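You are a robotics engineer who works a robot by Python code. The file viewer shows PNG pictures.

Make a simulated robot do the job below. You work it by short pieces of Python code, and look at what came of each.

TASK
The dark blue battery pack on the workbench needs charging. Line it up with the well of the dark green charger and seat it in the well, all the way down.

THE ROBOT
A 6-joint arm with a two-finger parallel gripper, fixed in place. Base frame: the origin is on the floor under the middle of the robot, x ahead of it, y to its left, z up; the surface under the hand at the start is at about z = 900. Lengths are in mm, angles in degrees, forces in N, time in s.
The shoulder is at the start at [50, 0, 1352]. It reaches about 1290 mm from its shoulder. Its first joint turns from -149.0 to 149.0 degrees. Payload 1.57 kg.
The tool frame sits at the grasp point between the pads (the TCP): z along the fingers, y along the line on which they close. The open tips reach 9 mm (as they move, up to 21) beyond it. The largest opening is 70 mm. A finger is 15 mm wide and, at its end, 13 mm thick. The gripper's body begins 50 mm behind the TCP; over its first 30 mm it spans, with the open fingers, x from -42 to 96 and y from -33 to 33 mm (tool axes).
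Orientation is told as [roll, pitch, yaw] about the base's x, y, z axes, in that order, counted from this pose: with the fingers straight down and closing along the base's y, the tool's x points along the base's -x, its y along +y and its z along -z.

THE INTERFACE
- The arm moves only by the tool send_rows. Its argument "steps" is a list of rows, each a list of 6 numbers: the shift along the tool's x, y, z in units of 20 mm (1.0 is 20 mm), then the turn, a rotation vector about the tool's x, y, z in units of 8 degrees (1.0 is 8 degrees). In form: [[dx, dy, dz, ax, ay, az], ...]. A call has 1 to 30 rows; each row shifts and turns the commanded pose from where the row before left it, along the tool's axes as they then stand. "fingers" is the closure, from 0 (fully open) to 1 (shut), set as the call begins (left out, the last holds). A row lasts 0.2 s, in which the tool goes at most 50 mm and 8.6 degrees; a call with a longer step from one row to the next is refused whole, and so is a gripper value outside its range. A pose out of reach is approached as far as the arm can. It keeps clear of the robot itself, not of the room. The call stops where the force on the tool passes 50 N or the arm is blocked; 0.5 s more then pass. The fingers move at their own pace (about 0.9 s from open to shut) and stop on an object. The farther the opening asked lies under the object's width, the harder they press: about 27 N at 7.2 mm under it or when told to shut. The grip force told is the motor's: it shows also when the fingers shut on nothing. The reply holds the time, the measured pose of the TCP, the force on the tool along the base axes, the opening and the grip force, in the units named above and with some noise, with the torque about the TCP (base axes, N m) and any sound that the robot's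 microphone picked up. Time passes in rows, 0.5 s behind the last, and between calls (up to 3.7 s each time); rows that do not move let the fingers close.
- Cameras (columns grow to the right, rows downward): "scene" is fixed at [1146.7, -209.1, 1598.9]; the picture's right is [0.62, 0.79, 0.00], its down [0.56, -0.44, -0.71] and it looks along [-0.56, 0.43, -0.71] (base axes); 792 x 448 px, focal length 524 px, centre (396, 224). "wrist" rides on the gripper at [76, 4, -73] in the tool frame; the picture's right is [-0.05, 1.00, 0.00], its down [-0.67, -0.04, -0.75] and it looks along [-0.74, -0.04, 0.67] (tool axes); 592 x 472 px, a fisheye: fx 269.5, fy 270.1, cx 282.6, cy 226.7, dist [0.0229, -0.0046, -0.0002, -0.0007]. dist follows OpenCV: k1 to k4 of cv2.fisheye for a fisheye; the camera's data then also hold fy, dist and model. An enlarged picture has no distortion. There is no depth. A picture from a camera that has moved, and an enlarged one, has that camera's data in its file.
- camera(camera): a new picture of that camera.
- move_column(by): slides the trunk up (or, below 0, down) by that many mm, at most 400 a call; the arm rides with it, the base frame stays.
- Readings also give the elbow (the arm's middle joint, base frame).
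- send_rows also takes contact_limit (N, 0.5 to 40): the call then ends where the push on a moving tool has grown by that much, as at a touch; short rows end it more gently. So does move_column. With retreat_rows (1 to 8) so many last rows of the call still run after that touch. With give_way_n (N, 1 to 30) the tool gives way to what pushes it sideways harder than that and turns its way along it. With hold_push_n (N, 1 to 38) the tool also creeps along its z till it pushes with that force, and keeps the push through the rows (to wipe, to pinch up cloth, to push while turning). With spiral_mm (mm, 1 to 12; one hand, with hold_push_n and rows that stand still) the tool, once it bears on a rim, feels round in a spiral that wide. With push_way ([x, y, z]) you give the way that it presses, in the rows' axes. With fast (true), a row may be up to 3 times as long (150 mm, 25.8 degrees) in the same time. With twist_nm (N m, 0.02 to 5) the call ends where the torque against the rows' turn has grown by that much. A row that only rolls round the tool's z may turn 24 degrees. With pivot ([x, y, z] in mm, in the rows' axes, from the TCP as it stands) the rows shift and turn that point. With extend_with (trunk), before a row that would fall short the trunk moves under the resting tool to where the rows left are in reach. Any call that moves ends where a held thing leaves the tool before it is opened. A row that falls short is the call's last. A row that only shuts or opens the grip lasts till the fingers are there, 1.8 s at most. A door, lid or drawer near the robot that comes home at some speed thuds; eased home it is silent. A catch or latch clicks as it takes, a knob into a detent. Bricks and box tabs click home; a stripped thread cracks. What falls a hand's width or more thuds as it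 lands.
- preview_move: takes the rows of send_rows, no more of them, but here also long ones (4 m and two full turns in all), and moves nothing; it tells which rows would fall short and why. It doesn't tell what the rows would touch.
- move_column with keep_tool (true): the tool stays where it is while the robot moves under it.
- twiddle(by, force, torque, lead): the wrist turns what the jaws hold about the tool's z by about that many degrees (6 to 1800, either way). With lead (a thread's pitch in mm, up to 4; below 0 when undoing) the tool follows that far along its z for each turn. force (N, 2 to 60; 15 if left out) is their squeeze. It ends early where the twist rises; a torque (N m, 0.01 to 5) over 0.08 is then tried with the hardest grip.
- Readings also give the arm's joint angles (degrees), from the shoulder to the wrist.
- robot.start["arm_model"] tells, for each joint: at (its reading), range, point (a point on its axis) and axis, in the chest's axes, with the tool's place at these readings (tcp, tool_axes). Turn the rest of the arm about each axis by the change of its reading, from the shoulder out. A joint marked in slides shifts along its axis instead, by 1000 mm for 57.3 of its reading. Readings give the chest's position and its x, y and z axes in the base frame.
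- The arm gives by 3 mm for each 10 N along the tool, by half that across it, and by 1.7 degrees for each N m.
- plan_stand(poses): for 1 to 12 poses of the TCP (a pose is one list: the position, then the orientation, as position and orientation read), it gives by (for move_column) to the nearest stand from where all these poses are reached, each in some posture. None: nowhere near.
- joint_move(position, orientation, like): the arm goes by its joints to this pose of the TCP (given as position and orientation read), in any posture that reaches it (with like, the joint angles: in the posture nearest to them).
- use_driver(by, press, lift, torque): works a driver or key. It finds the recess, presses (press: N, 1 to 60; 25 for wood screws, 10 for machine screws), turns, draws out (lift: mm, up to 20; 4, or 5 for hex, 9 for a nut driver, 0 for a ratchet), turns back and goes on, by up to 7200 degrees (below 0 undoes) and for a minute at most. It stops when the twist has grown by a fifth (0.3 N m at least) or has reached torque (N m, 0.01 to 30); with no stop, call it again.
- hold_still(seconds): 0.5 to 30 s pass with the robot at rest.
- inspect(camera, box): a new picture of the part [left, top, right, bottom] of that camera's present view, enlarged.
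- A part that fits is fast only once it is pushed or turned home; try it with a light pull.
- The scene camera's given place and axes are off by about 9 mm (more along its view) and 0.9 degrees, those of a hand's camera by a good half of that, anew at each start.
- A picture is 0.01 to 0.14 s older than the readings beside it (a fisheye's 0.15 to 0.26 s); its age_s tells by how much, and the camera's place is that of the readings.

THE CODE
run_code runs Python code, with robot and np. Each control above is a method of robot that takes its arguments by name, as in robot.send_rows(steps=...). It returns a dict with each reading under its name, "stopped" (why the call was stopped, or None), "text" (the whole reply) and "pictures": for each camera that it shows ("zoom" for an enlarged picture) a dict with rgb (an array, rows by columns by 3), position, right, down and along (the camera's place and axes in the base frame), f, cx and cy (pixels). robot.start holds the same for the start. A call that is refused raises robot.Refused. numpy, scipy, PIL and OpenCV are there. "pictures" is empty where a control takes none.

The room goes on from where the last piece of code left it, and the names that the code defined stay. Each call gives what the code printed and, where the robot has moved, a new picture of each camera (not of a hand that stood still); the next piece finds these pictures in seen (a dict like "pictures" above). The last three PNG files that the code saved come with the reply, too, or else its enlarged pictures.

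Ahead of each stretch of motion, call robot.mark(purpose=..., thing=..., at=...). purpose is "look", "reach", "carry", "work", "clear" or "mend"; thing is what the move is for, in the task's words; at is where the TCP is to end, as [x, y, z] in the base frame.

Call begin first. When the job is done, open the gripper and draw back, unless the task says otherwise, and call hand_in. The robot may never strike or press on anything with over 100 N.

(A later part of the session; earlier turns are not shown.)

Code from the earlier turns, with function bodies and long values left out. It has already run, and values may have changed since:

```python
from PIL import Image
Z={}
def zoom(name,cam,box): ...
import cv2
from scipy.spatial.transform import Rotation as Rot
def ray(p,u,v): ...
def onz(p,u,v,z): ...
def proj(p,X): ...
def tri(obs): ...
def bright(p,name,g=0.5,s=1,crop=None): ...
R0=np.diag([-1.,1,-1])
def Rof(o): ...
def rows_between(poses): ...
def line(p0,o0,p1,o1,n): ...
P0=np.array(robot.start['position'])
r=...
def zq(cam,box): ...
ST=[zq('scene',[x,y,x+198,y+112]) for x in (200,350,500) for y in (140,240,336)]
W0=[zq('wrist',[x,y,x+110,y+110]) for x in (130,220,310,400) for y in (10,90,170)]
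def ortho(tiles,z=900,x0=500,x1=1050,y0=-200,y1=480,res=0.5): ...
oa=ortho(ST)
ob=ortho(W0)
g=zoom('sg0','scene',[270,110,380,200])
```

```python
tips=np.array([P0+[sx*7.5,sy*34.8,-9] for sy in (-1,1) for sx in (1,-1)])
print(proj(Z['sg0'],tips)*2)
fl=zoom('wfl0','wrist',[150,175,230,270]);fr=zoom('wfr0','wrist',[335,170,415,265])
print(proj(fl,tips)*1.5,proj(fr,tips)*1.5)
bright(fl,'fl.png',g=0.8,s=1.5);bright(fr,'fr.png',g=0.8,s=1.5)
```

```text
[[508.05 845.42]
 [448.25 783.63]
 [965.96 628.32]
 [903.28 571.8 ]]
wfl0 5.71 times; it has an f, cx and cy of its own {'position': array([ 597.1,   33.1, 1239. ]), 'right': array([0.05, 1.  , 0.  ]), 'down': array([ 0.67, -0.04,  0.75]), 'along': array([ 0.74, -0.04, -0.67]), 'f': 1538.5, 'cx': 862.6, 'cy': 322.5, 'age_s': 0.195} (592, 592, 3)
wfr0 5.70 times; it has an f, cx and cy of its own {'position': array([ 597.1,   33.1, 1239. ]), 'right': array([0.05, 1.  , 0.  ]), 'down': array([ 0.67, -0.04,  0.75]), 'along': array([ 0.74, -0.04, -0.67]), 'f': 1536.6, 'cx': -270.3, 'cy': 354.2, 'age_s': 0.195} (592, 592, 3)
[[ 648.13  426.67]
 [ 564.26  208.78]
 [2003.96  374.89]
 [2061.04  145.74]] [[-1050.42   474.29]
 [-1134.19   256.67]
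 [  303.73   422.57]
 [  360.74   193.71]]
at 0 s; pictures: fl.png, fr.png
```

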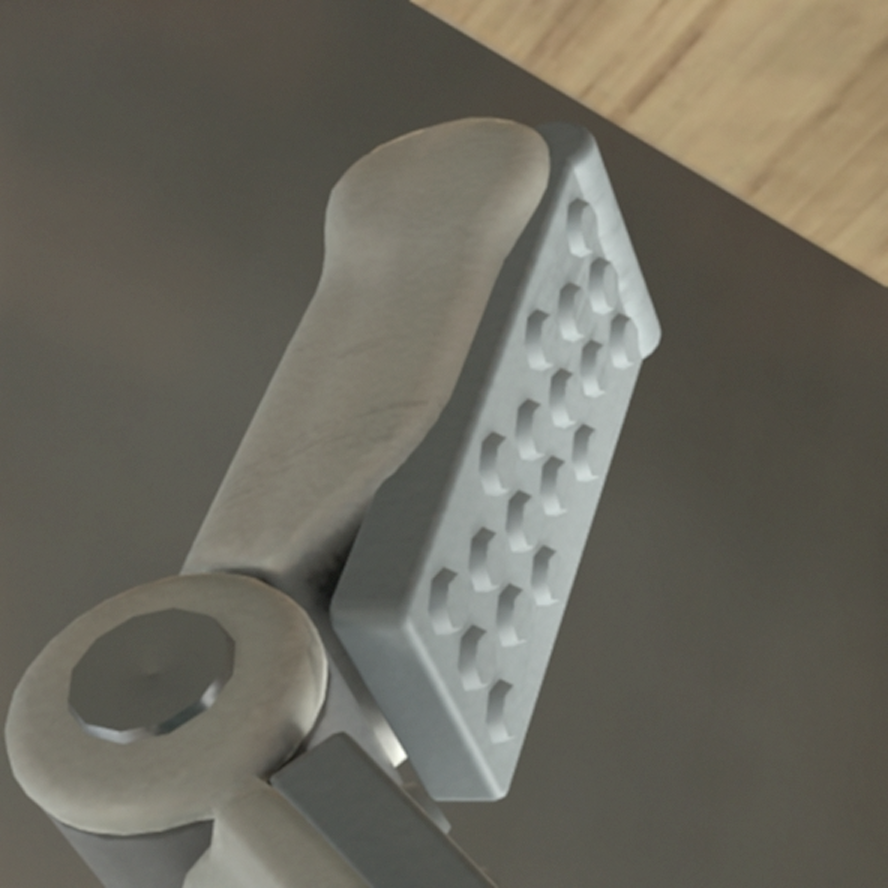

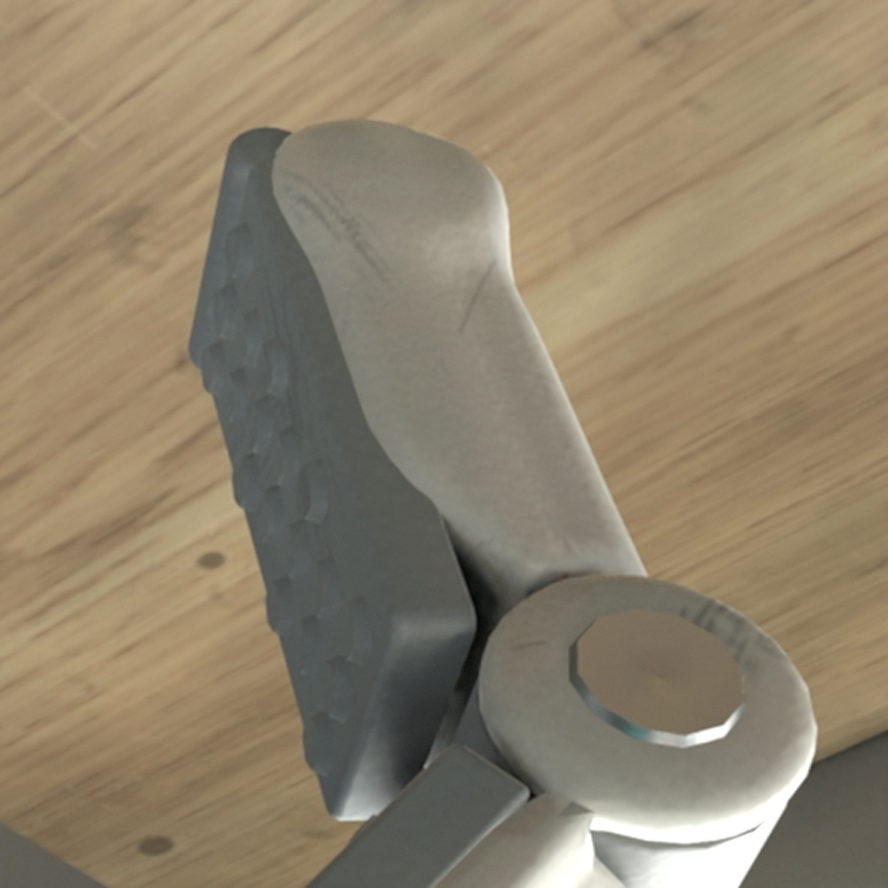

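```python
from scipy.optimize import least_squares
r=robot.camera(camera='wrist');print(r['text'],r.keys(),r['pictures']['wrist']['position'])
def camR(p): 
    M=np.stack([p['right'],p['down'],p['along']],1);U,_,Vt=np.linalg.svd(M);return U@Vt
def apply(p,d,e=None):
    q=dict(p);Rc=camR(p);pos=np.array(p['position'])+Rc@d[:3];Rn=Rc@Rot.from_rotvec(d[3:],degrees=True).as_matrix()
    if e is not None:
        pos=pos+e[:3];Rn=Rot.from_rotvec(e[3:],degrees=True).as_matrix()@Rn
    q['position']=pos;q['right'],q['down'],q['along']=Rn.T;return q
CAL={'scene':np.zeros(6),'wrist':np.zeros(6),'z':900.,'e':{}}
V={'S':ST,'W0':W0}
def cor(p,view,C=None):
    C=C or CAL
    return apply(p,C['scene']) if view[0]=='S' else apply(p,C['wrist'],C['e'].get(view))
def tocam(p,X):
    c=(np.atleast_2d(X)-p['position'])@camR(p);return c/np.linalg.norm(c,axis=1,keepdims=True)
def pix2cam(p,u,v):
    c=np.array([(u-p['cx'])/p['f'],(v-p['cy'])/p['f'],1]);return c/np.linalg.norm(c)
OX0,OY0,RES=500,-200,0.5
def hp(im):
    g=np.log(cv2.cvtColor(im,cv2.COLOR_RGB2GRAY).astype(np.float32)+5)
    return cv2.GaussianBlur(g,(0,0),1.2)-cv2.GaussianBlur(g,(0,0),8)
def woodmask(im):
    f=cv2.GaussianBlur(im,(0,0),1.5).astype(float)
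    return (f[...,0]>60)&(f[...,0]>f[...,2]*1.3)&(f[...,1]>f[...,2]*1.1)&(f[...,0]<f[...,1]*1.6)&(f[...,2]>0.3*f[...,0])
def match(va,vb,search=70,hw=36,step=40,thr=0.6):
    ta=[cor(t,va) for t in V[va]];tb=[cor(t,vb) for t in V[vb]]
    A=ortho(ta,CAL['z']);B=ortho(tb,CAL['z']);ma,mb=woodmask(A),woodmask(B);ha,hb=hp(A),hp(B)
    out=[]
    for y in range(hw+search,A.shape[0]-hw-search,step):
        for x in range(hw+search,A.shape[1]-hw-search,step):
            k=hw+8
            if not ma[max(y-k,0):y+k,max(x-k,0):x+k].all(): continue
            c=cv2.matchTemplate(hb[y-hw-search:y+hw+search,x-hw-search:x+hw+search],ha[y-hw:y+hw,x-hw:x+hw],cv2.TM_CCOEFF_NORMED)
            _,m,_,(i,j)=cv2.minMaxLoc(c)
            if m<thr or i in(0,2*search) or j in (0,2*search): continue
            n=c[j-1:j+2,i-1:i+2];gx=(n[1,2]-n[1,0])/2;gy=(n[2,1]-n[0,1])/2
            H=np.array([[n[1,2]-2*n[1,1]+n[1,0],(n[2,2]+n[0,0]-n[0,2]-n[2,0])/4],[0,n[2,1]-2*n[1,1]+n[0,1]]]);H[1,0]=H[0,1]
            s=-np.linalg.solve(H,[gx,gy])
            if abs(s).max()>1.5: continue
            xb,yb=x+i-search,y+j-search
            if not mb[max(yb-k,0):yb+k,max(xb-k,0):xb+k].all(): continue
            Pa=np.array([OX0+x*RES,OY0+y*RES,CAL['z']]);Pb=np.array([OX0+(xb+s[0])*RES,OY0+(yb+s[1])*RES,CAL['z']])
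            out.append(np.r_[tocam(ta[0],Pa)[0],tocam(tb[0],Pb)[0],(Pb-Pa)[:2]])
    out=np.array(out)
    if len(out): print(va,vb,len(out),np.median(out[:,6:],0),out[:,6:].std(0))
    return out
M={('S','W0'):match('S','W0')}
# fingertip observations: (view, picture, pixel, world point, sigma mm)
TCP0=np.array([673.8,29.7,1166.])
tips=np.array([TCP0+[sx*7.2,sy*34.8,-8.7] for sy in (-1,1) for sx in (1,-1)])
FT=[('S',Z['sg0'],(580/2,801/2),tips[0]),('S',Z['sg0'],(1041/2,574/2),tips[2]),('S',Z['sg0'],(977/2,521/2),tips[3]),
    ('W0',fl,(660/1.5,338/1.5),tips[0]),('W0',fl,(588/1.5,130/1.5),tips[1]),('W0',fr,(190/1.5,352/1.5),tips[2]),('W0',fr,(235/1.5,135/1.5),tips[3])]
PT=[]
def solve(verbose=True):
    wv=[v for v in V if v[0]=='W']
    def unpack(x): return {'scene':x[:6],'wrist':x[6:12],'z':x[12],'e':{v:x[13+6*i:19+6*i] for i,v in enumerate(wv)}}
    def parts(x):
        C=unpack(x);R={}
        R['prior']=np.r_[x[:3]/[6,6,9],x[3:6]/0.6,x[6:9]/3.5,x[9:12]/0.4,(x[12]-900)/5]
        R['e']=np.concatenate([C['e'][v]/np.array([.4,.4,.4,.06,.06,.06]) for v in wv])
        cams={v:cor(V[v][0],v,C) for v in V}
        for (va,vb),m in M.items():
            if not len(m): continue
            Ps=[]
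            for v,d in ((va,m[:,:3]),(vb,m[:,3:6])):
                c=cams[v];w=d@camR(c).T;Ps.append(c['position']+w*((C['z']-c['position'][2])/w[:,2])[:,None])
            R[va+vb]=((Ps[0]-Ps[1])[:,:2]/0.3).ravel()
        ft=[]
        for v,p,uv,X in FT:
            c=cor(p,v,C) if v[0]=='S' else apply(p,C['wrist'])
            ft+=list((proj(c,X)[0]-uv)/c['f']*((X-c['position'])@c['along'])/0.9)
        R['ft']=np.array(ft)
        pt=[]
        for obs in PT:
            ob=[(cor(p,v,C),*uv) for v,p,uv in obs];X,_=tri(ob)
            for c,u,vv in ob: pt+=list((proj(c,X)[0]-[u,vv])/c['f']*((X-c['position'])@c['along'])/0.3)
        R['pt']=np.array(pt)
        return R
    x0=np.r_[CAL['scene'],CAL['wrist'],CAL['z'],np.concatenate([CAL['e'].get(v,np.zeros(6)) for v in wv])]
    s=least_squares(lambda x:np.concatenate(list(parts(x).values())),x0,loss='soft_l1',f_scale=2.5)
    CAL.update(unpack(s.x))
    sd=np.sqrt(np.diag(np.linalg.inv(s.jac.T@s.jac)))
    print(CAL);print('sd',sd[:13]);print({k:round(float(np.sqrt(np.mean(v**2))),2) for k,v in parts(s.x).items() if len(v)})
solve()
M[('S','W0')]=match('S','W0',search=12);solve()
BT=[((220,207),(92,263)),((297,337),(98,426)),((349,141),(291,273)),((426,264),(278,436)),((476,75),(496,303)),((467,82),(476,309)),((502,131),(467,376)),((365,137),(314,297)),((400,188),(307,367))]
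for s,w in BT: print(tri([(cor(Z['sb0'],'S'),*s),(cor(Z['wb0'],'W0'),*w)]))
for uv in [(533,877),(1235,474),(324,530),(402,649),(455,748)]: print(onz(cor(Z['sb1'],'S'),uv[0]/2,uv[1]/2,CAL['z']+.5))
for uv in [(109,163),(500,193)]: print(onz(cor(Z['wb0'],'W0'),*uv,CAL['z']+.5))
```

```text
taken dict_keys(['stopped', 'text', 'taken', 'pictures']) [ 597.1   33.1 1239. ]
S W0 295 [  4.02 -20.26] [6.27 6.93]
{'scene': array([-22.74, -12.92,  81.  ,  -0.98,   0.17,   0.28]), 'wrist': array([ 3.43,  3.04, -0.63, -0.01, -0.08, -0.62]), 'z': np.float64(931.1501095424718), 'e': {'W0': array([ 0.4 ,  0.12, -0.23, -0.01, -0.  ,  0.01])}}
sd [ 3.1   1.31 11.6   0.02  0.23  0.23  0.89  0.52  2.06  0.06  0.25  0.22
  4.55]
{'prior': 3.35, 'e': 0.49, 'SW0': 5.7, 'ft': 2.69}
S W0 244 [-0.02 -0.  ] [0.15 0.12]
{'scene': array([-12.25,  -6.61,   9.92,  -0.99,   0.04,   0.16]), 'wrist': array([  2.59,   4.29, -12.46,  -0.03,   0.03,  -0.74]), 'z': np.float64(903.4017647433726), 'e': {'W0': array([-0.04,  0.02,  0.07, -0.01,  0.  ,  0.01])}}
sd [2.9  0.76 5.32 0.02 0.22 0.22 0.61 0.47 1.05 0.06 0.23 0.21 2.16]
{'prior': 1.47, 'e': 0.12, 'SW0': 0.5, 'ft': 0.26}
(array([826.65, -34.15, 947.31]), [np.float64(0.7922033154110324), np.float64(0.792203315411083)])
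(array([879.78, -41.3 , 949.95]), [np.float64(0.13883357084435125), np.float64(0.13883357084440973)])
(array([833.1 ,  15.04, 945.61]), [np.float64(0.9579677601530244), np.float64(0.9579677601530542)])
(array([885.79,   7.13, 949.33]), [np.float64(0.29515459402198757), np.float64(0.29515459402218847)])
(array([841.78,  65.5 , 948.61]), [np.float64(0.01364488441318259), np.float64(0.013644884413038426)])
(array([842.53,  60.55, 949.9 ]), [np.float64(0.12921732157750127), np.float64(0.12921732157757235)])
(array([864.65,  58.19, 950.14]), [np.float64(0.5318944438256055), np.float64(0.5318944438255448)])
(array([837.3 ,  19.78, 949.6 ]), [np.float64(0.026474072679876615), np.float64(0.02647407267988725)])
(array([859.86,  16.82, 950.51]), [np.float64(0.02351624742282829), np.float64(0.02351624742284444)])
[880.   -41.58 903.9 ]
[893.71  62.57 903.9 ]
[826.68 -35.16 903.9 ]
[845.99 -36.79 903.9 ]
[860.7  -39.29 903.9 ]
[826.92 -35.18 903.9 ]
[840.64  69.49 903.9 ]
at 0 s; pictures: none, as the robot has not moved
```

```python
def ease(n,ramp=3):
    w=np.ones(n)
    for i in range(min(ramp,n//2)): w[i]=w[-1-i]=(i+1)/(ramp+1)
    return np.r_[0,np.cumsum(w)/w.sum()]
CMD={'p':np.array([674.2,29.8]),'yaw':0.}
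LOG=[]
def show(r):
    LOG.append(r);print({k:r.get(k) for k in ('t','position','orientation','wrist_force','moment','opening','gripper_force','joint angles','chest position','stopped')})
    if 'sound' in r['text'].lower() or 'click' in r['text'].lower(): print(r['text'])
def level(p,yaw,n,ramp=3,**kw):
    p=np.array(p,float)
    poses=[(np.r_[CMD['p']+(p-CMD['p'])*s,0],Rof([0,0,CMD['yaw']+(yaw-CMD['yaw'])*s])) for s in ease(n,ramp)]
    r=robot.send_rows(steps=rows_between(poses),**kw);CMD['p']=p;CMD['yaw']=yaw;show(r);return r
robot.mark(purpose='reach',thing='dark blue battery pack',at=[860,14,940])
r=level([860.2,14],82.5,13)
print(r['text'])
```

```text
{'t': 3.1, 'position': [860.7, 15.3, 1165.3], 'orientation': [-0.1, 0.0, 82.3], 'wrist_force': [0.0, -0.3, 0.8], 'moment': [0.02, -0.01, -0.01], 'opening': 69.6, 'gripper_force': 0.0, 'joint angles': [-1.1, 0.0, 9.5, 9.5, -0.2, -89.9, -81.3], 'chest position': [-0.6, -0.5, 1351.6], 'stopped': None}
t: 3.1
position: [860.7, 15.3, 1165.3]
orientation: [-0.1, 0.0, 82.3]
wrist_force: [0.0, -0.3, 0.8]
moment: [0.02, -0.01, -0.01]
opening: 69.6
gripper_force: 0.0
joint angles: [-1.1, 0.0, 9.5, 9.5, -0.2, -89.9, -81.3]
elbow: [759.5, 12.6, 1352.6]
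joints allow a turn about the tool's z of: [250.0, -90.0]
trunk travel left (down, up): [-847.0, 123.0]
chest position: [-0.6, -0.5, 1351.6]
chest axes: [[1.0, -0.0002, -0.0001], [0.0002, 1.0, 0.0], [0.0001, 0.0, 1.0]]
at 3 s; pictures: scene, wrist
```

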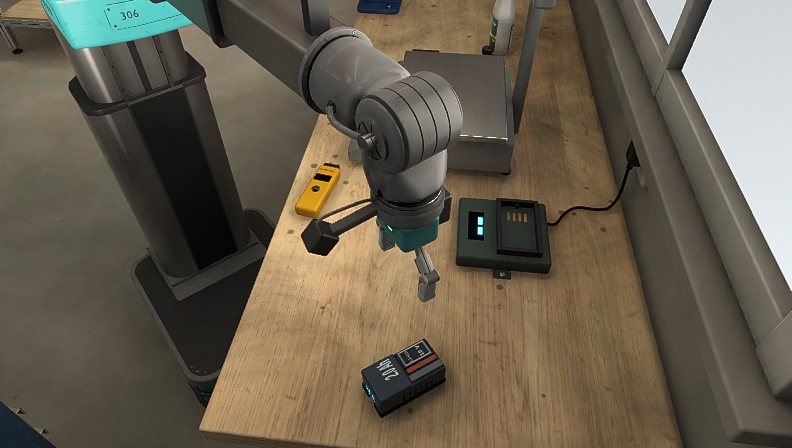

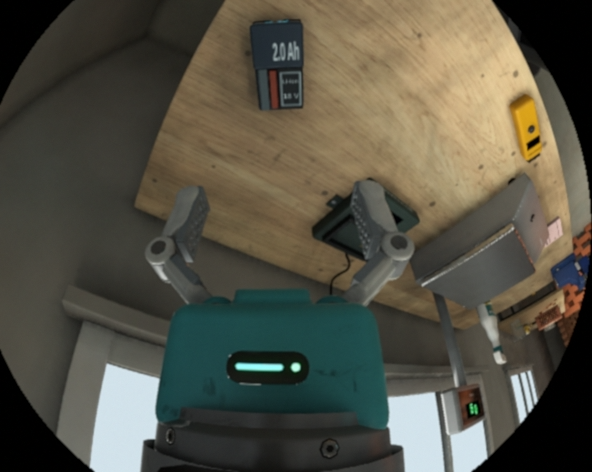

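```python
V['W1']=[zq('wrist',[x,y,x+90,y+90]) for x in (160,240,320,400) for y in (0,70,140)]
print([round(t['f']) for t in V['W1']],V['W1'][0]['position'],V['W1'][0]['along'])
M[('S','W1')]=match('S','W1',search=40)
M[('W0','W1')]=match('W0','W1',search=40)
def clean(m):
    # drop outliers against a smooth fit
    A=np.c_[np.ones(len(m)),m[:,0]/m[:,2],m[:,1]/m[:,2]];A=np.c_[A,A[:,1]**2,A[:,2]**2,A[:,1]*A[:,2]];k=np.ones(len(m),bool)
    for th in (6,3,1.5,1):
        c=np.linalg.lstsq(A[k],m[k,6:],rcond=None)[0];k=np.linalg.norm(A@c-m[:,6:],axis=1)<th
    return m[k]
for k in M: M[k]=clean(M[k])
solve()
for k in M: M[k]=clean(match(*k,search=10))
solve()
FT_all=FT;FT=[];solve()
wb1=zoom('wb1','wrist',[235,12,320,116]);bright(wb1,'wb1.png',s=2)
g=zoom('sg1','scene',[360,210,470,310]);bright(g,'g.png',g=0.7,s=2)
```

```text
[912, 1314, 1546, 1068, 1461, 1700, 899, 1301, 1525, 642, 925, 1113] [ 845.1  -60.3 1238.8] [ 0.14  0.73 -0.67]
S W1 306 [ 3.55 -3.93] [1.52 1.87]
W0 W1 231 [ 3.58 -4.  ] [1.48 2.01]
{'scene': array([-11.25,  -6.38,   7.84,  -0.99,  -0.01,   0.1 ]), 'wrist': array([  2.39,   4.17, -12.75,  -0.16,   0.18,  -0.49]), 'z': np.float64(902.3894615594986), 'e': {'W0': array([ 0.04,  0.03,  0.09, -0.29,  0.14,  0.15]), 'W1': array([-0.13,  0.01,  0.05,  0.24,  0.19, -0.12])}}
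sd [1.69 0.45 2.27 0.01 0.14 0.14 0.55 0.44 0.74 0.08 0.17 0.15 1.1 ]
{'prior': 1.4, 'e': 2.31, 'SW0': 0.29, 'SW1': 0.37, 'W0W1': 0.4, 'ft': 0.34}
S W0 317 [ 0. -0.] [0.11 0.11]
S W1 319 [-0.01  0.01] [0.1 0.1]
W0 W1 234 [0.01 0.  ] [0.12 0.11]
{'scene': array([-11.35,  -6.26,   7.3 ,  -0.98,  -0.  ,   0.1 ]), 'wrist': array([  2.36,   4.16, -12.88,  -0.16,   0.18,  -0.49]), 'z': np.float64(902.1400114084278), 'e': {'W0': array([ 0.01,  0.06,  0.09, -0.28,  0.15,  0.15]), 'W1': array([-0.09,  0.01,  0.04,  0.24,  0.19, -0.12])}}
sd [1.69 0.44 2.26 0.01 0.14 0.14 0.55 0.44 0.74 0.08 0.17 0.15 1.1 ]
{'prior': 1.4, 'e': 2.32, 'SW0': 0.2, 'SW1': 0.27, 'W0W1': 0.34, 'ft': 0.33}
{'scene': array([-9.22, -1.31, 27.31, -0.98, -0.09,  0.02]), 'wrist': array([ 4.23, -0.41, -3.06, -0.16,  0.28, -0.56]), 'z': np.float64(899.794481734876), 'e': {'W0': array([ 0.03,  0.07,  0.02, -0.3 ,  0.15,  0.15]), 'W1': array([ 0.01, -0.06,  0.01,  0.23,  0.17, -0.12])}}
sd [2.76 2.   8.1  0.01 0.23 0.23 1.6  2.13 3.1  0.08 0.25 0.23 3.83]
{'prior': 1.21, 'e': 2.33, 'SW0': 0.2, 'SW1': 0.26, 'W0W1': 0.33}
wb1 3.78 times; it has an f, cx and cy of its own {'position': array([ 845.1,  -60.3, 1238.8]), 'right': array([-0.98,  0.18, -0.  ]), 'down': array([0.12, 0.66, 0.74]), 'along': array([ 0.14,  0.73, -0.67]), 'f': 1019.4, 'cx': 321.0, 'cy': 1032.9, 'age_s': 0.194} (592, 592, 3)
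sg1 4.48 times; it has an f, cx and cy of its own {'position': array([1146.7, -209.1, 1598.9]), 'right': array([0.62, 0.79, 0.  ]), 'down': array([ 0.56, -0.44, -0.71]), 'along': array([-0.56,  0.43, -0.71]), 'f': 2347.6, 'cx': 310.9, 'cy': 62.7, 'age_s': 0.092} (448, 792, 3)
at 3 s; pictures: wb1.png, g.png
```

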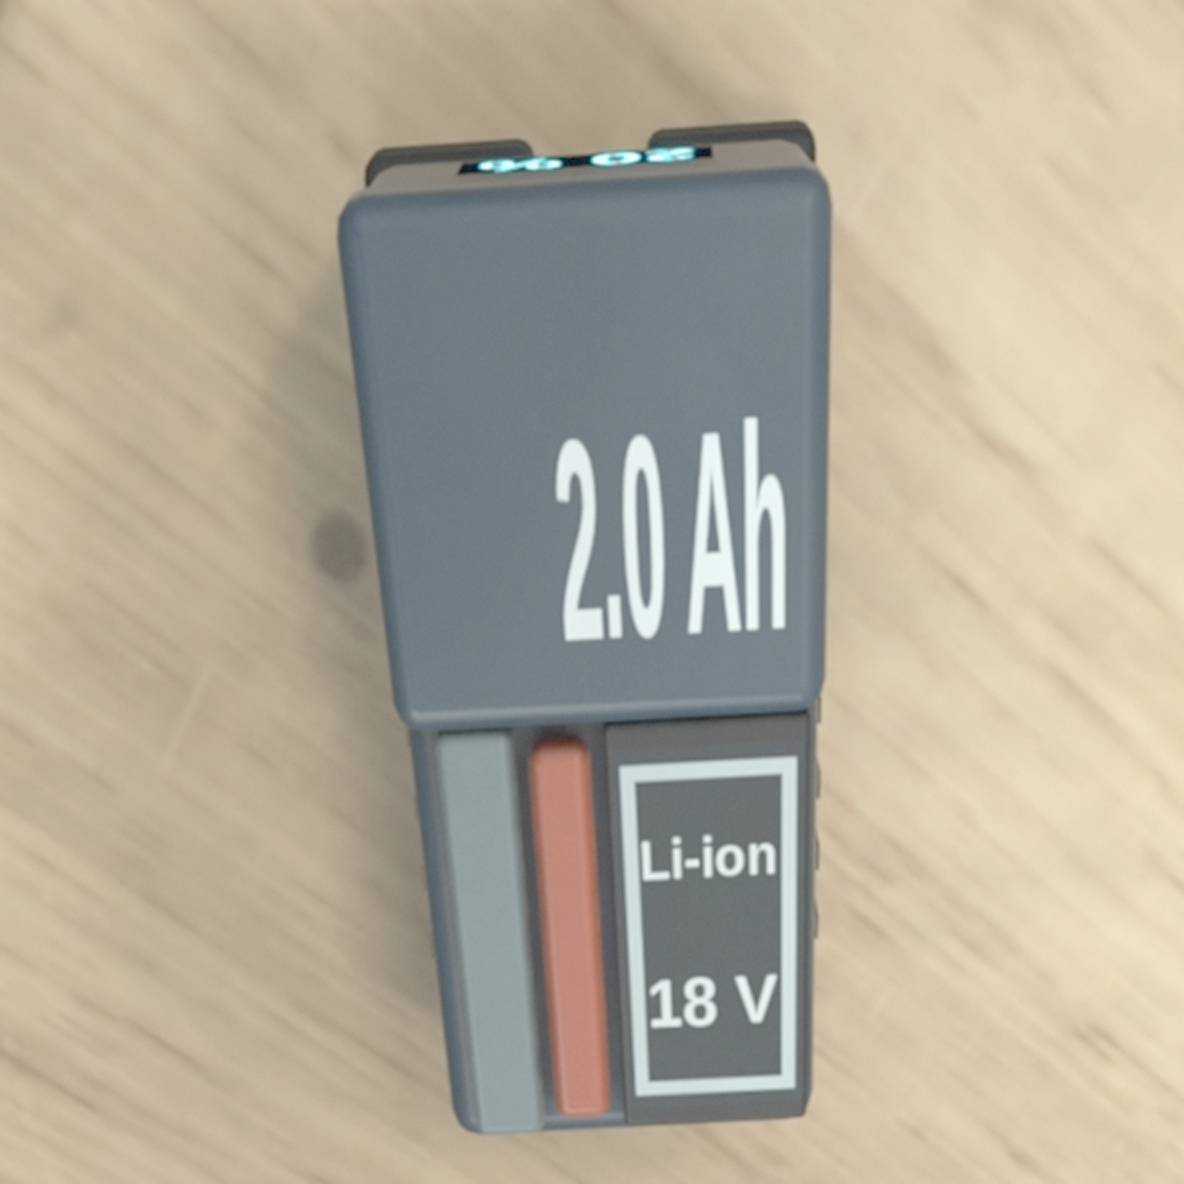

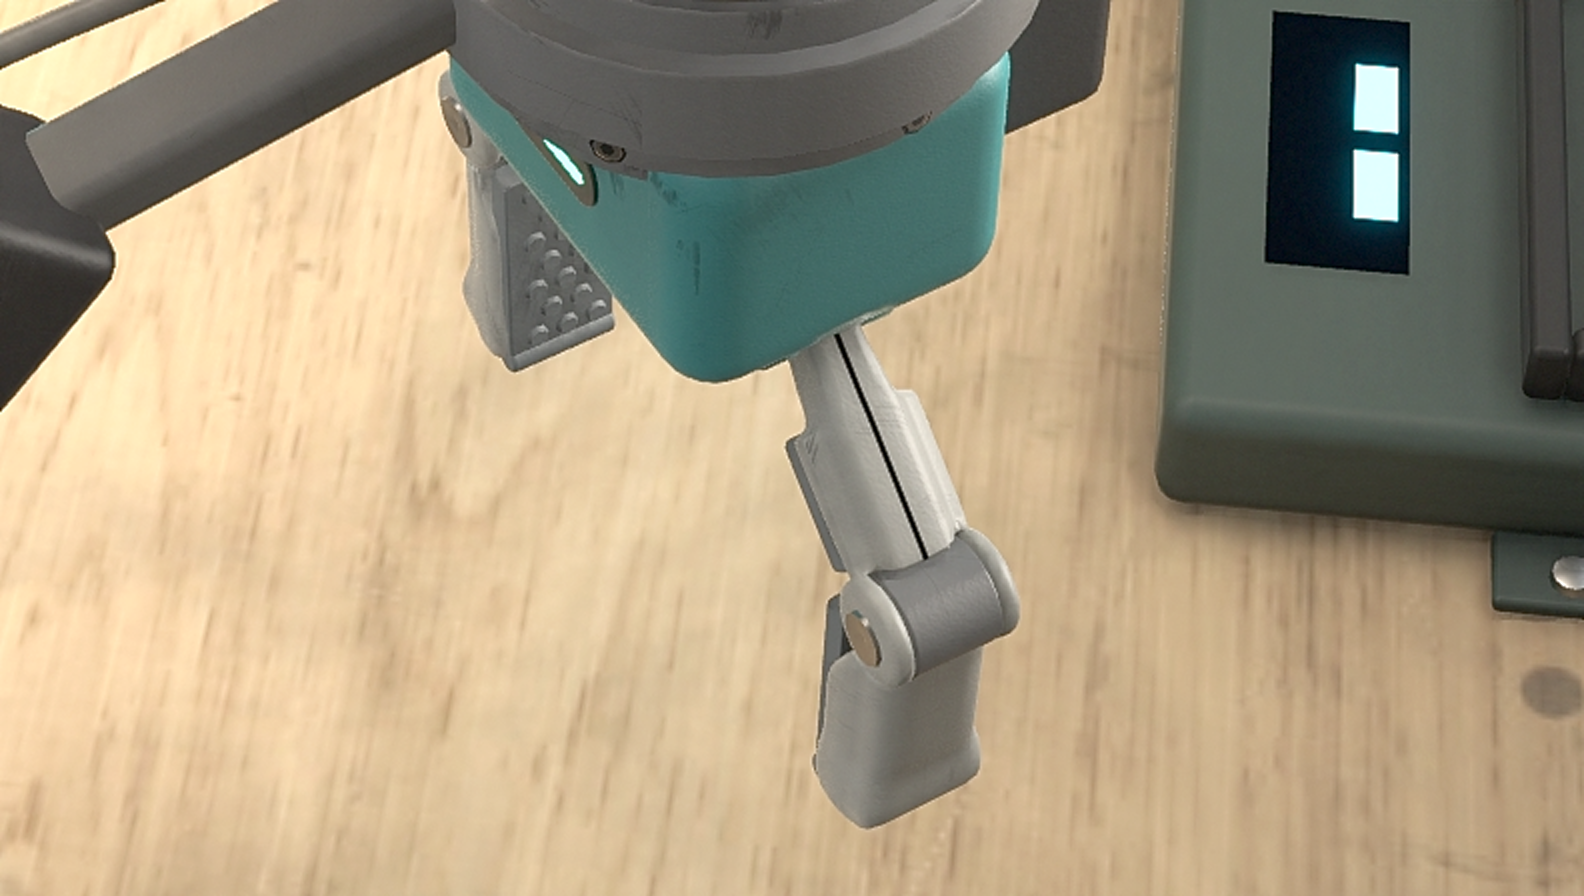

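```python
# tool-centred model: tool pose per view + one wrist mount
POSE={'W0':(np.array([674.2,29.7,1166.]),[0,0,0.]),'W1':(np.array([860.3,14.6,1165.7]),[0,0,82.4])}
MR=Rof([0,0,0]).T@camR(W0[0]);MP=np.array([76.3,4,-73.])
CAL={'scene':np.array([-11,-6,7,-.98,0,.1]),'wrist':np.array([2.4,4,-12,-.16,.18,-.5]),'z':902.,'e':{},'tip':np.array([7.2,34.8,8.7])}
def tool(v,C=None):
    C=C or CAL;e=C['e'].get(v,np.zeros(6));p,o=POSE[v];R=Rof(o);E=Rot.from_rotvec(e[3:],degrees=True).as_matrix()
    c=p-R[:,2]*120
    return c+E@(p-c)+e[:3],E@R
def cor(p,view,C=None):
    C=C or CAL
    if view[0]=='S': return apply(p,C['scene'])
    t,R=tool(view,C);q=dict(p);d=C['wrist']
    q['position']=t+R@(MP+MR@d[:3]);q['right'],q['down'],q['along']=(R@MR@Rot.from_rotvec(d[3:],degrees=True).as_matrix()).T
    return q
# (camera view, picture, pixel, tool view, sx, sy)
FT=[('S',Z['sg0'],(580/2,801/2),'W0',-1,-1),('S',Z['sg0'],(1041/2,574/2),'W0',-1,1),('S',Z['sg0'],(977/2,521/2),'W0',1,1),
    ('W0',fl,(660/1.5,338/1.5),'W0',-1,-1),('W0',fl,(588/1.5,130/1.5),'W0',1,-1),('W0',fr,(190/1.5,352/1.5),'W0',-1,1),('W0',fr,(235/1.5,135/1.5),'W0',1,1),
    ('S',Z['sg1'],(513/2,370/2),'W1',1,1),('S',Z['sg1'],(612/2,326/2),'W1',-1,1)]
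def solve():
    wv=[v for v in V if v[0]=='W']
    def unpack(x): return {'scene':x[:6],'wrist':x[6:12],'z':x[12],'tip':x[13:16],'e':{v:x[16+6*i:22+6*i] for i,v in enumerate(wv)}}
    def parts(x):
        C=unpack(x);R={}
        R['prior']=np.r_[x[:3]/[8,8,14],x[3:6]/0.7,x[6:9]/[4,4,7],x[9:12]/0.5,(x[12]-900)/5,(x[13:16]-[7.2,34.8,8.7])/[.5,.7,1]]
        R['e']=np.concatenate([C['e'][v]/np.array([.6,.6,.6,.2,.2,.2]) for v in wv])
        cams={v:cor(V[v][0],v,C) for v in V}
        for (va,vb),m in M.items():
            if not len(m): continue
            Ps=[]
            for v,d in ((va,m[:,:3]),(vb,m[:,3:6])):
                c=cams[v];w=d@camR(c).T;Ps.append(c['position']+w*((C['z']-c['position'][2])/w[:,2])[:,None])
            R[va+vb]=((Ps[0]-Ps[1])[:,:2]/0.4).ravel()
        ft=[]
        for v,p,uv,tv,sx,sy in FT:
            c=cor(p,v,C);t,Rt=tool(tv,C);X=t+Rt@(C['tip']*[sx,sy,1])
            ft+=list((proj(c,X)[0]-uv)/c['f']*((X-c['position'])@c['along'])/0.5)
        R['ft']=np.array(ft)
        pt=[]
        for obs in PT:
            ob=[(cor(p,v,C),*uv) for v,p,uv in obs];X,_=tri(ob)
            for c,u,vv in ob: pt+=list((proj(c,X)[0]-[u,vv])/c['f']*((X-c['position'])@c['along'])/0.3)
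        R['pt']=np.array(pt)
        return R
    x0=np.r_[CAL['scene'],CAL['wrist'],CAL['z'],CAL['tip'],np.concatenate([CAL['e'].get(v,np.zeros(6)) for v in wv])]
    s=least_squares(lambda x:np.concatenate(list(parts(x).values())),x0,loss='soft_l1',f_scale=2.5)
    CAL.update(unpack(s.x))
    sd=np.sqrt(np.diag(np.linalg.inv(s.jac.T@s.jac)))
    print(CAL);print('sd',sd[:16]);print({k:round(float(np.sqrt(np.mean(v**2))),2) for k,v in parts(s.x).items() if len(v)})
solve()
print('tool',tool('W1'))
for uv in [(533,877),(1235,474),(324,530),(402,649),(455,748)]: print(onz(cor(Z['sb1'],'S'),uv[0]/2,uv[1]/2,CAL['z']+.5))
for uv in [(109,163),(500,193)]: print(onz(cor(Z['wb0'],'W0'),*uv,CAL['z']+.5))
CP=[('disp',(171,282),(554,238)),('disp',(356,297),(587,352)),('disp',(354,637),(177,622)),('disp',(160,621),(131,533)),
    ('gold',(867,314),(699,608)),('gold',(874,409),(581,674)),('rim far-left outer',(510,121),(863,342)),('rim far-right outer',(1011,160),(909,616)),('rim near-left outer',(517,738),(104,803)),('rim near-right outer',(1071,788),(213,983)),('key',(741,193),(813,499)),('key',(776,219),(788,535)),('floor corner',(946,244),(812,593))]
for n,s,w in CP:
    X,e=tri([(cor(Z['sc1'],'S'),s[0]/2,s[1]/2),(cor(Z['wc1'],'W0'),w[0]/2,w[1]/2)]);print(n,X,round(e[0],2))
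for s,w in [((986,24),(795,1088)),((1081,158),(636,1095)),((801,311),(619,767)),((707,171),(797,756))]:
    print(tri([(cor(Z['sb1'],'S'),s[0]/2,s[1]/2),(cor(Z['wb1'],'W1'),w[0]/2,w[1]/2)]))
```

```text
{'scene': array([-11.65,  -5.31,   3.7 ,  -0.98,   0.07,   0.17]), 'wrist': array([  1.92,   4.06, -13.72,  -0.02,   0.06,  -0.55]), 'z': np.float64(900.8290487929637), 'e': {'W0': array([ 0.23,  0.06, -0.03, -0.16,  0.01,  0.11]), 'W1': array([-0.17, -0.03,  0.  ,  0.07,  0.17, -0.02])}, 'tip': array([ 7.39, 35.07,  9.1 ])}
sd [1.86 0.86 3.23 0.02 0.16 0.16 0.51 0.81 0.98 0.13 0.21 0.17 1.62 0.2
 0.25 0.98]
{'prior': 0.85, 'e': 0.42, 'SW0': 0.16, 'SW1': 0.2, 'W0W1': 0.25, 'ft': 0.41}
tool (array([ 859.76,   14.73, 1165.7 ]), array([[-0.13, -0.99, -0.  ],
       [-0.99,  0.13,  0.  ],
       [-0.  ,  0.  , -1.  ]]))
[882.41 -42.54 901.33]
[896.26  62.54 901.33]
[828.61 -36.05 901.33]
[848.1  -37.7  901.33]
[862.93 -40.23 901.33]
[828.87 -36.05 901.33]
[842.74  69.55 901.33]
disp [684.73 306.5  930.81] 0.19
disp [703.92 326.15 930.28] 0.01
disp [752.85 277.1  930.76] 0.07
disp [733.59 257.79 930.93] 0.33
gold [754.06 382.9  931.15] 0.18
gold [767.97 369.07 930.97] 0.22
rim far-left outer [699.66 360.98 943.42] 0.4
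rim far-right outer [751.78 414.1  942.43] 0.04
rim near-left outer [787.31 272.33 943.79] 0.46
rim near-right outer [840.05 325.15 942.63] 0.19
key [729.23 380.5  938.52] 0.06
key [736.07 380.97 938.39] 0.24
floor corner [751.56 403.04 931.6 ] 0.18
(array([844.37,  61.48, 946.33]), [np.float64(0.043704714552182805), np.float64(0.04370471455229745)])
(array([867.3 ,  57.94, 947.29]), [np.float64(0.05562110751773864), np.float64(0.055621107517543456)])
(array([861.87,  16.29, 947.28]), [np.float64(0.032007949043453554), np.float64(0.03200794904346745)])
(array([838.86,  19.4 , 946.68]), [np.float64(0.06471660124957045), np.float64(0.06471660124949105)])
at 3 s; pictures: none, as the robot has not moved
```

```python
robot.mark(purpose='reach',thing='dark blue battery pack',at=[862,14,938])
r=robot.move_column(by=-180);show(r)
```

```text
{'t': 5.7, 'position': [861.2, 14.9, 985.6], 'orientation': [-0.1, 0.2, 82.3], 'wrist_force': [0.2, -0.2, -0.2], 'moment': [-0.01, 0.02, 0.0], 'opening': 69.6, 'gripper_force': 0.0, 'joint angles': [-1.2, 0.0, 9.5, 9.5, -0.2, -89.9, -81.2], 'chest position': [1.5, 0.8, 1171.6], 'stopped': None}
at 6 s; pictures: scene, wrist
```

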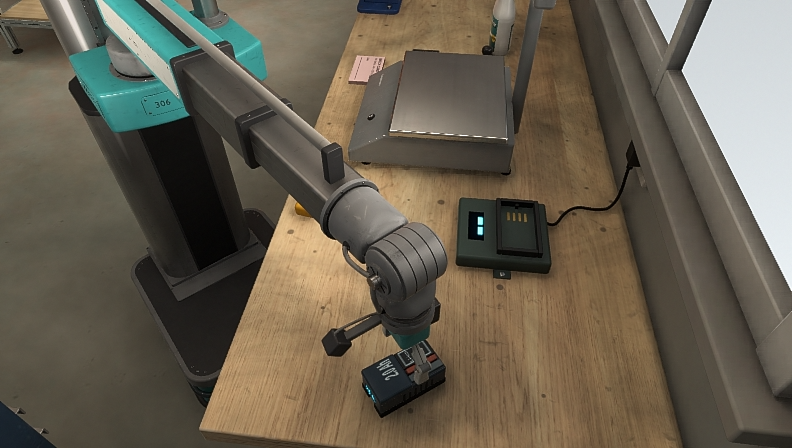

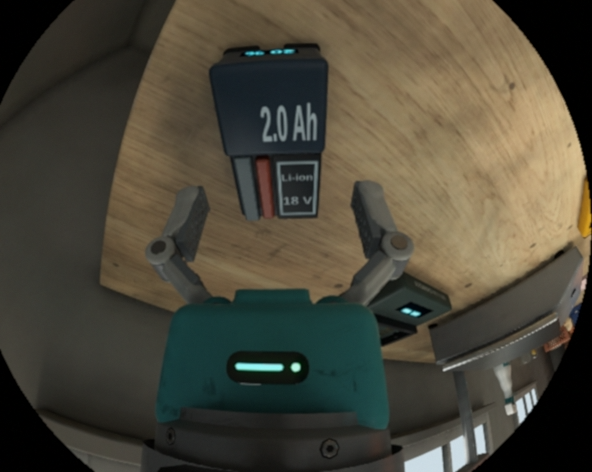

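```python
POSE['W2']=(np.array([861.2,15.0,985.7]),[0,0,82.4])
V['W2']=[zq('wrist',[x,y,x+90,y+90]) for x in (120,190,300,370,440) for y in (20,90,160,220)]
print(V['W2'][0]['position'],V['W2'][0]['along'])
CAL['e']['W2']=CAL['e']['W1'].copy()
for k in [('S','W2'),('W1','W2')]: M[k]=clean(match(*k,search=24))
wb2=zoom('wb2','wrist',[200,35,340,225]);bright(wb2,'wb2.png',s=2)
wb2b=zoom('wb2b','wrist',[220,130,330,230]);bright(wb2b,'wb2b.png',s=2)
g=zoom('sg2','scene',[355,325,455,420]);bright(g,'g.png',g=0.6,s=2)
solve();print(tool('W2'))
def batt():
    c=[onz(cor(Z['sb1'],'S'),uv[0]/2,uv[1]/2,CAL['z']+.5) for uv in [(533,877),(1235,474)]]+[onz(cor(Z['wb0'],'W0'),*uv,CAL['z']+.5) for uv in [(109,163),(500,193)]]
    c=np.array(c);d=c[1]-c[0]+c[3]-c[2];print(c,c.mean(0),np.degrees(np.arctan2(d[1],d[0])))
batt()
```

```text
[ 846.   -59.3 1057.6] [ 0.14  0.73 -0.67]
S W2 158 [-0.45  2.06] [2.28 2.91]
W1 W2 160 [-0.51  1.97] [2.16 2.95]
wb2 2.51 times; it has an f, cx and cy of its own {'position': array([ 846. ,  -59.3, 1057.6]), 'right': array([-0.98,  0.19, -0.  ]), 'down': array([0.12, 0.66, 0.74]), 'along': array([ 0.14,  0.73, -0.67]), 'f': 677.4, 'cx': 336.8, 'cy': 596.0, 'age_s': 0.196} (592, 592, 3)
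wb2b 5.09 times; it has an f, cx and cy of its own {'position': array([ 846. ,  -59.3, 1057.6]), 'right': array([-0.98,  0.19, -0.  ]), 'down': array([0.12, 0.66, 0.74]), 'along': array([ 0.14,  0.73, -0.67]), 'f': 1372.7, 'cx': 337.8, 'cy': 548.2, 'age_s': 0.196} (592, 592, 3)
sg2 4.72 times; it has an f, cx and cy of its own {'position': array([1146.7, -209.1, 1598.9]), 'right': array([0.62, 0.79, 0.  ]), 'down': array([ 0.56, -0.44, -0.71]), 'along': array([-0.56,  0.43, -0.71]), 'f': 2471.2, 'cx': 353.6, 'cy': -476.3, 'age_s': 0.094} (448, 792, 3)
{'scene': array([-11.45,  -5.08,   1.22,  -0.98,   0.1 ,   0.2 ]), 'wrist': array([  2.12,   4.26, -14.21,   0.03,  -0.02,  -0.61]), 'z': np.float64(899.8804507034165), 'e': {'W0': array([ 0.24,  0.03, -0.12, -0.07, -0.05,  0.07]), 'W1': array([ 0.81, -0.2 , -0.07,  0.14,  0.26, -0.06]), 'W2': array([-1.12,  0.2 ,  0.18, -0.14, -0.18,  0.05])}, 'tip': array([ 7.41, 35.19,  9.06])}
sd [1.69 0.84 2.23 0.02 0.15 0.15 0.48 0.79 0.82 0.11 0.19 0.15 1.21 0.2
 0.22 0.98]
{'prior': 0.87, 'e': 0.74, 'SW0': 0.16, 'SW1': 0.2, 'W0W1': 0.25, 'SW2': 0.31, 'W1W2': 0.38, 'ft': 0.4}
(array([860.46,  14.9 , 985.88]), array([[-0.13, -0.99,  0.  ],
       [-0.99,  0.13, -0.  ],
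       [ 0.  , -0.  , -1.  ]]))
[[883.25 -42.8  900.38]
 [897.24  62.65 900.38]
 [829.52 -36.24 900.38]
 [843.53  69.73 900.38]] [863.38  13.34 900.38] 82.45593800995739
at 6 s; pictures: wb2.png, wb2b.png, g.png
```

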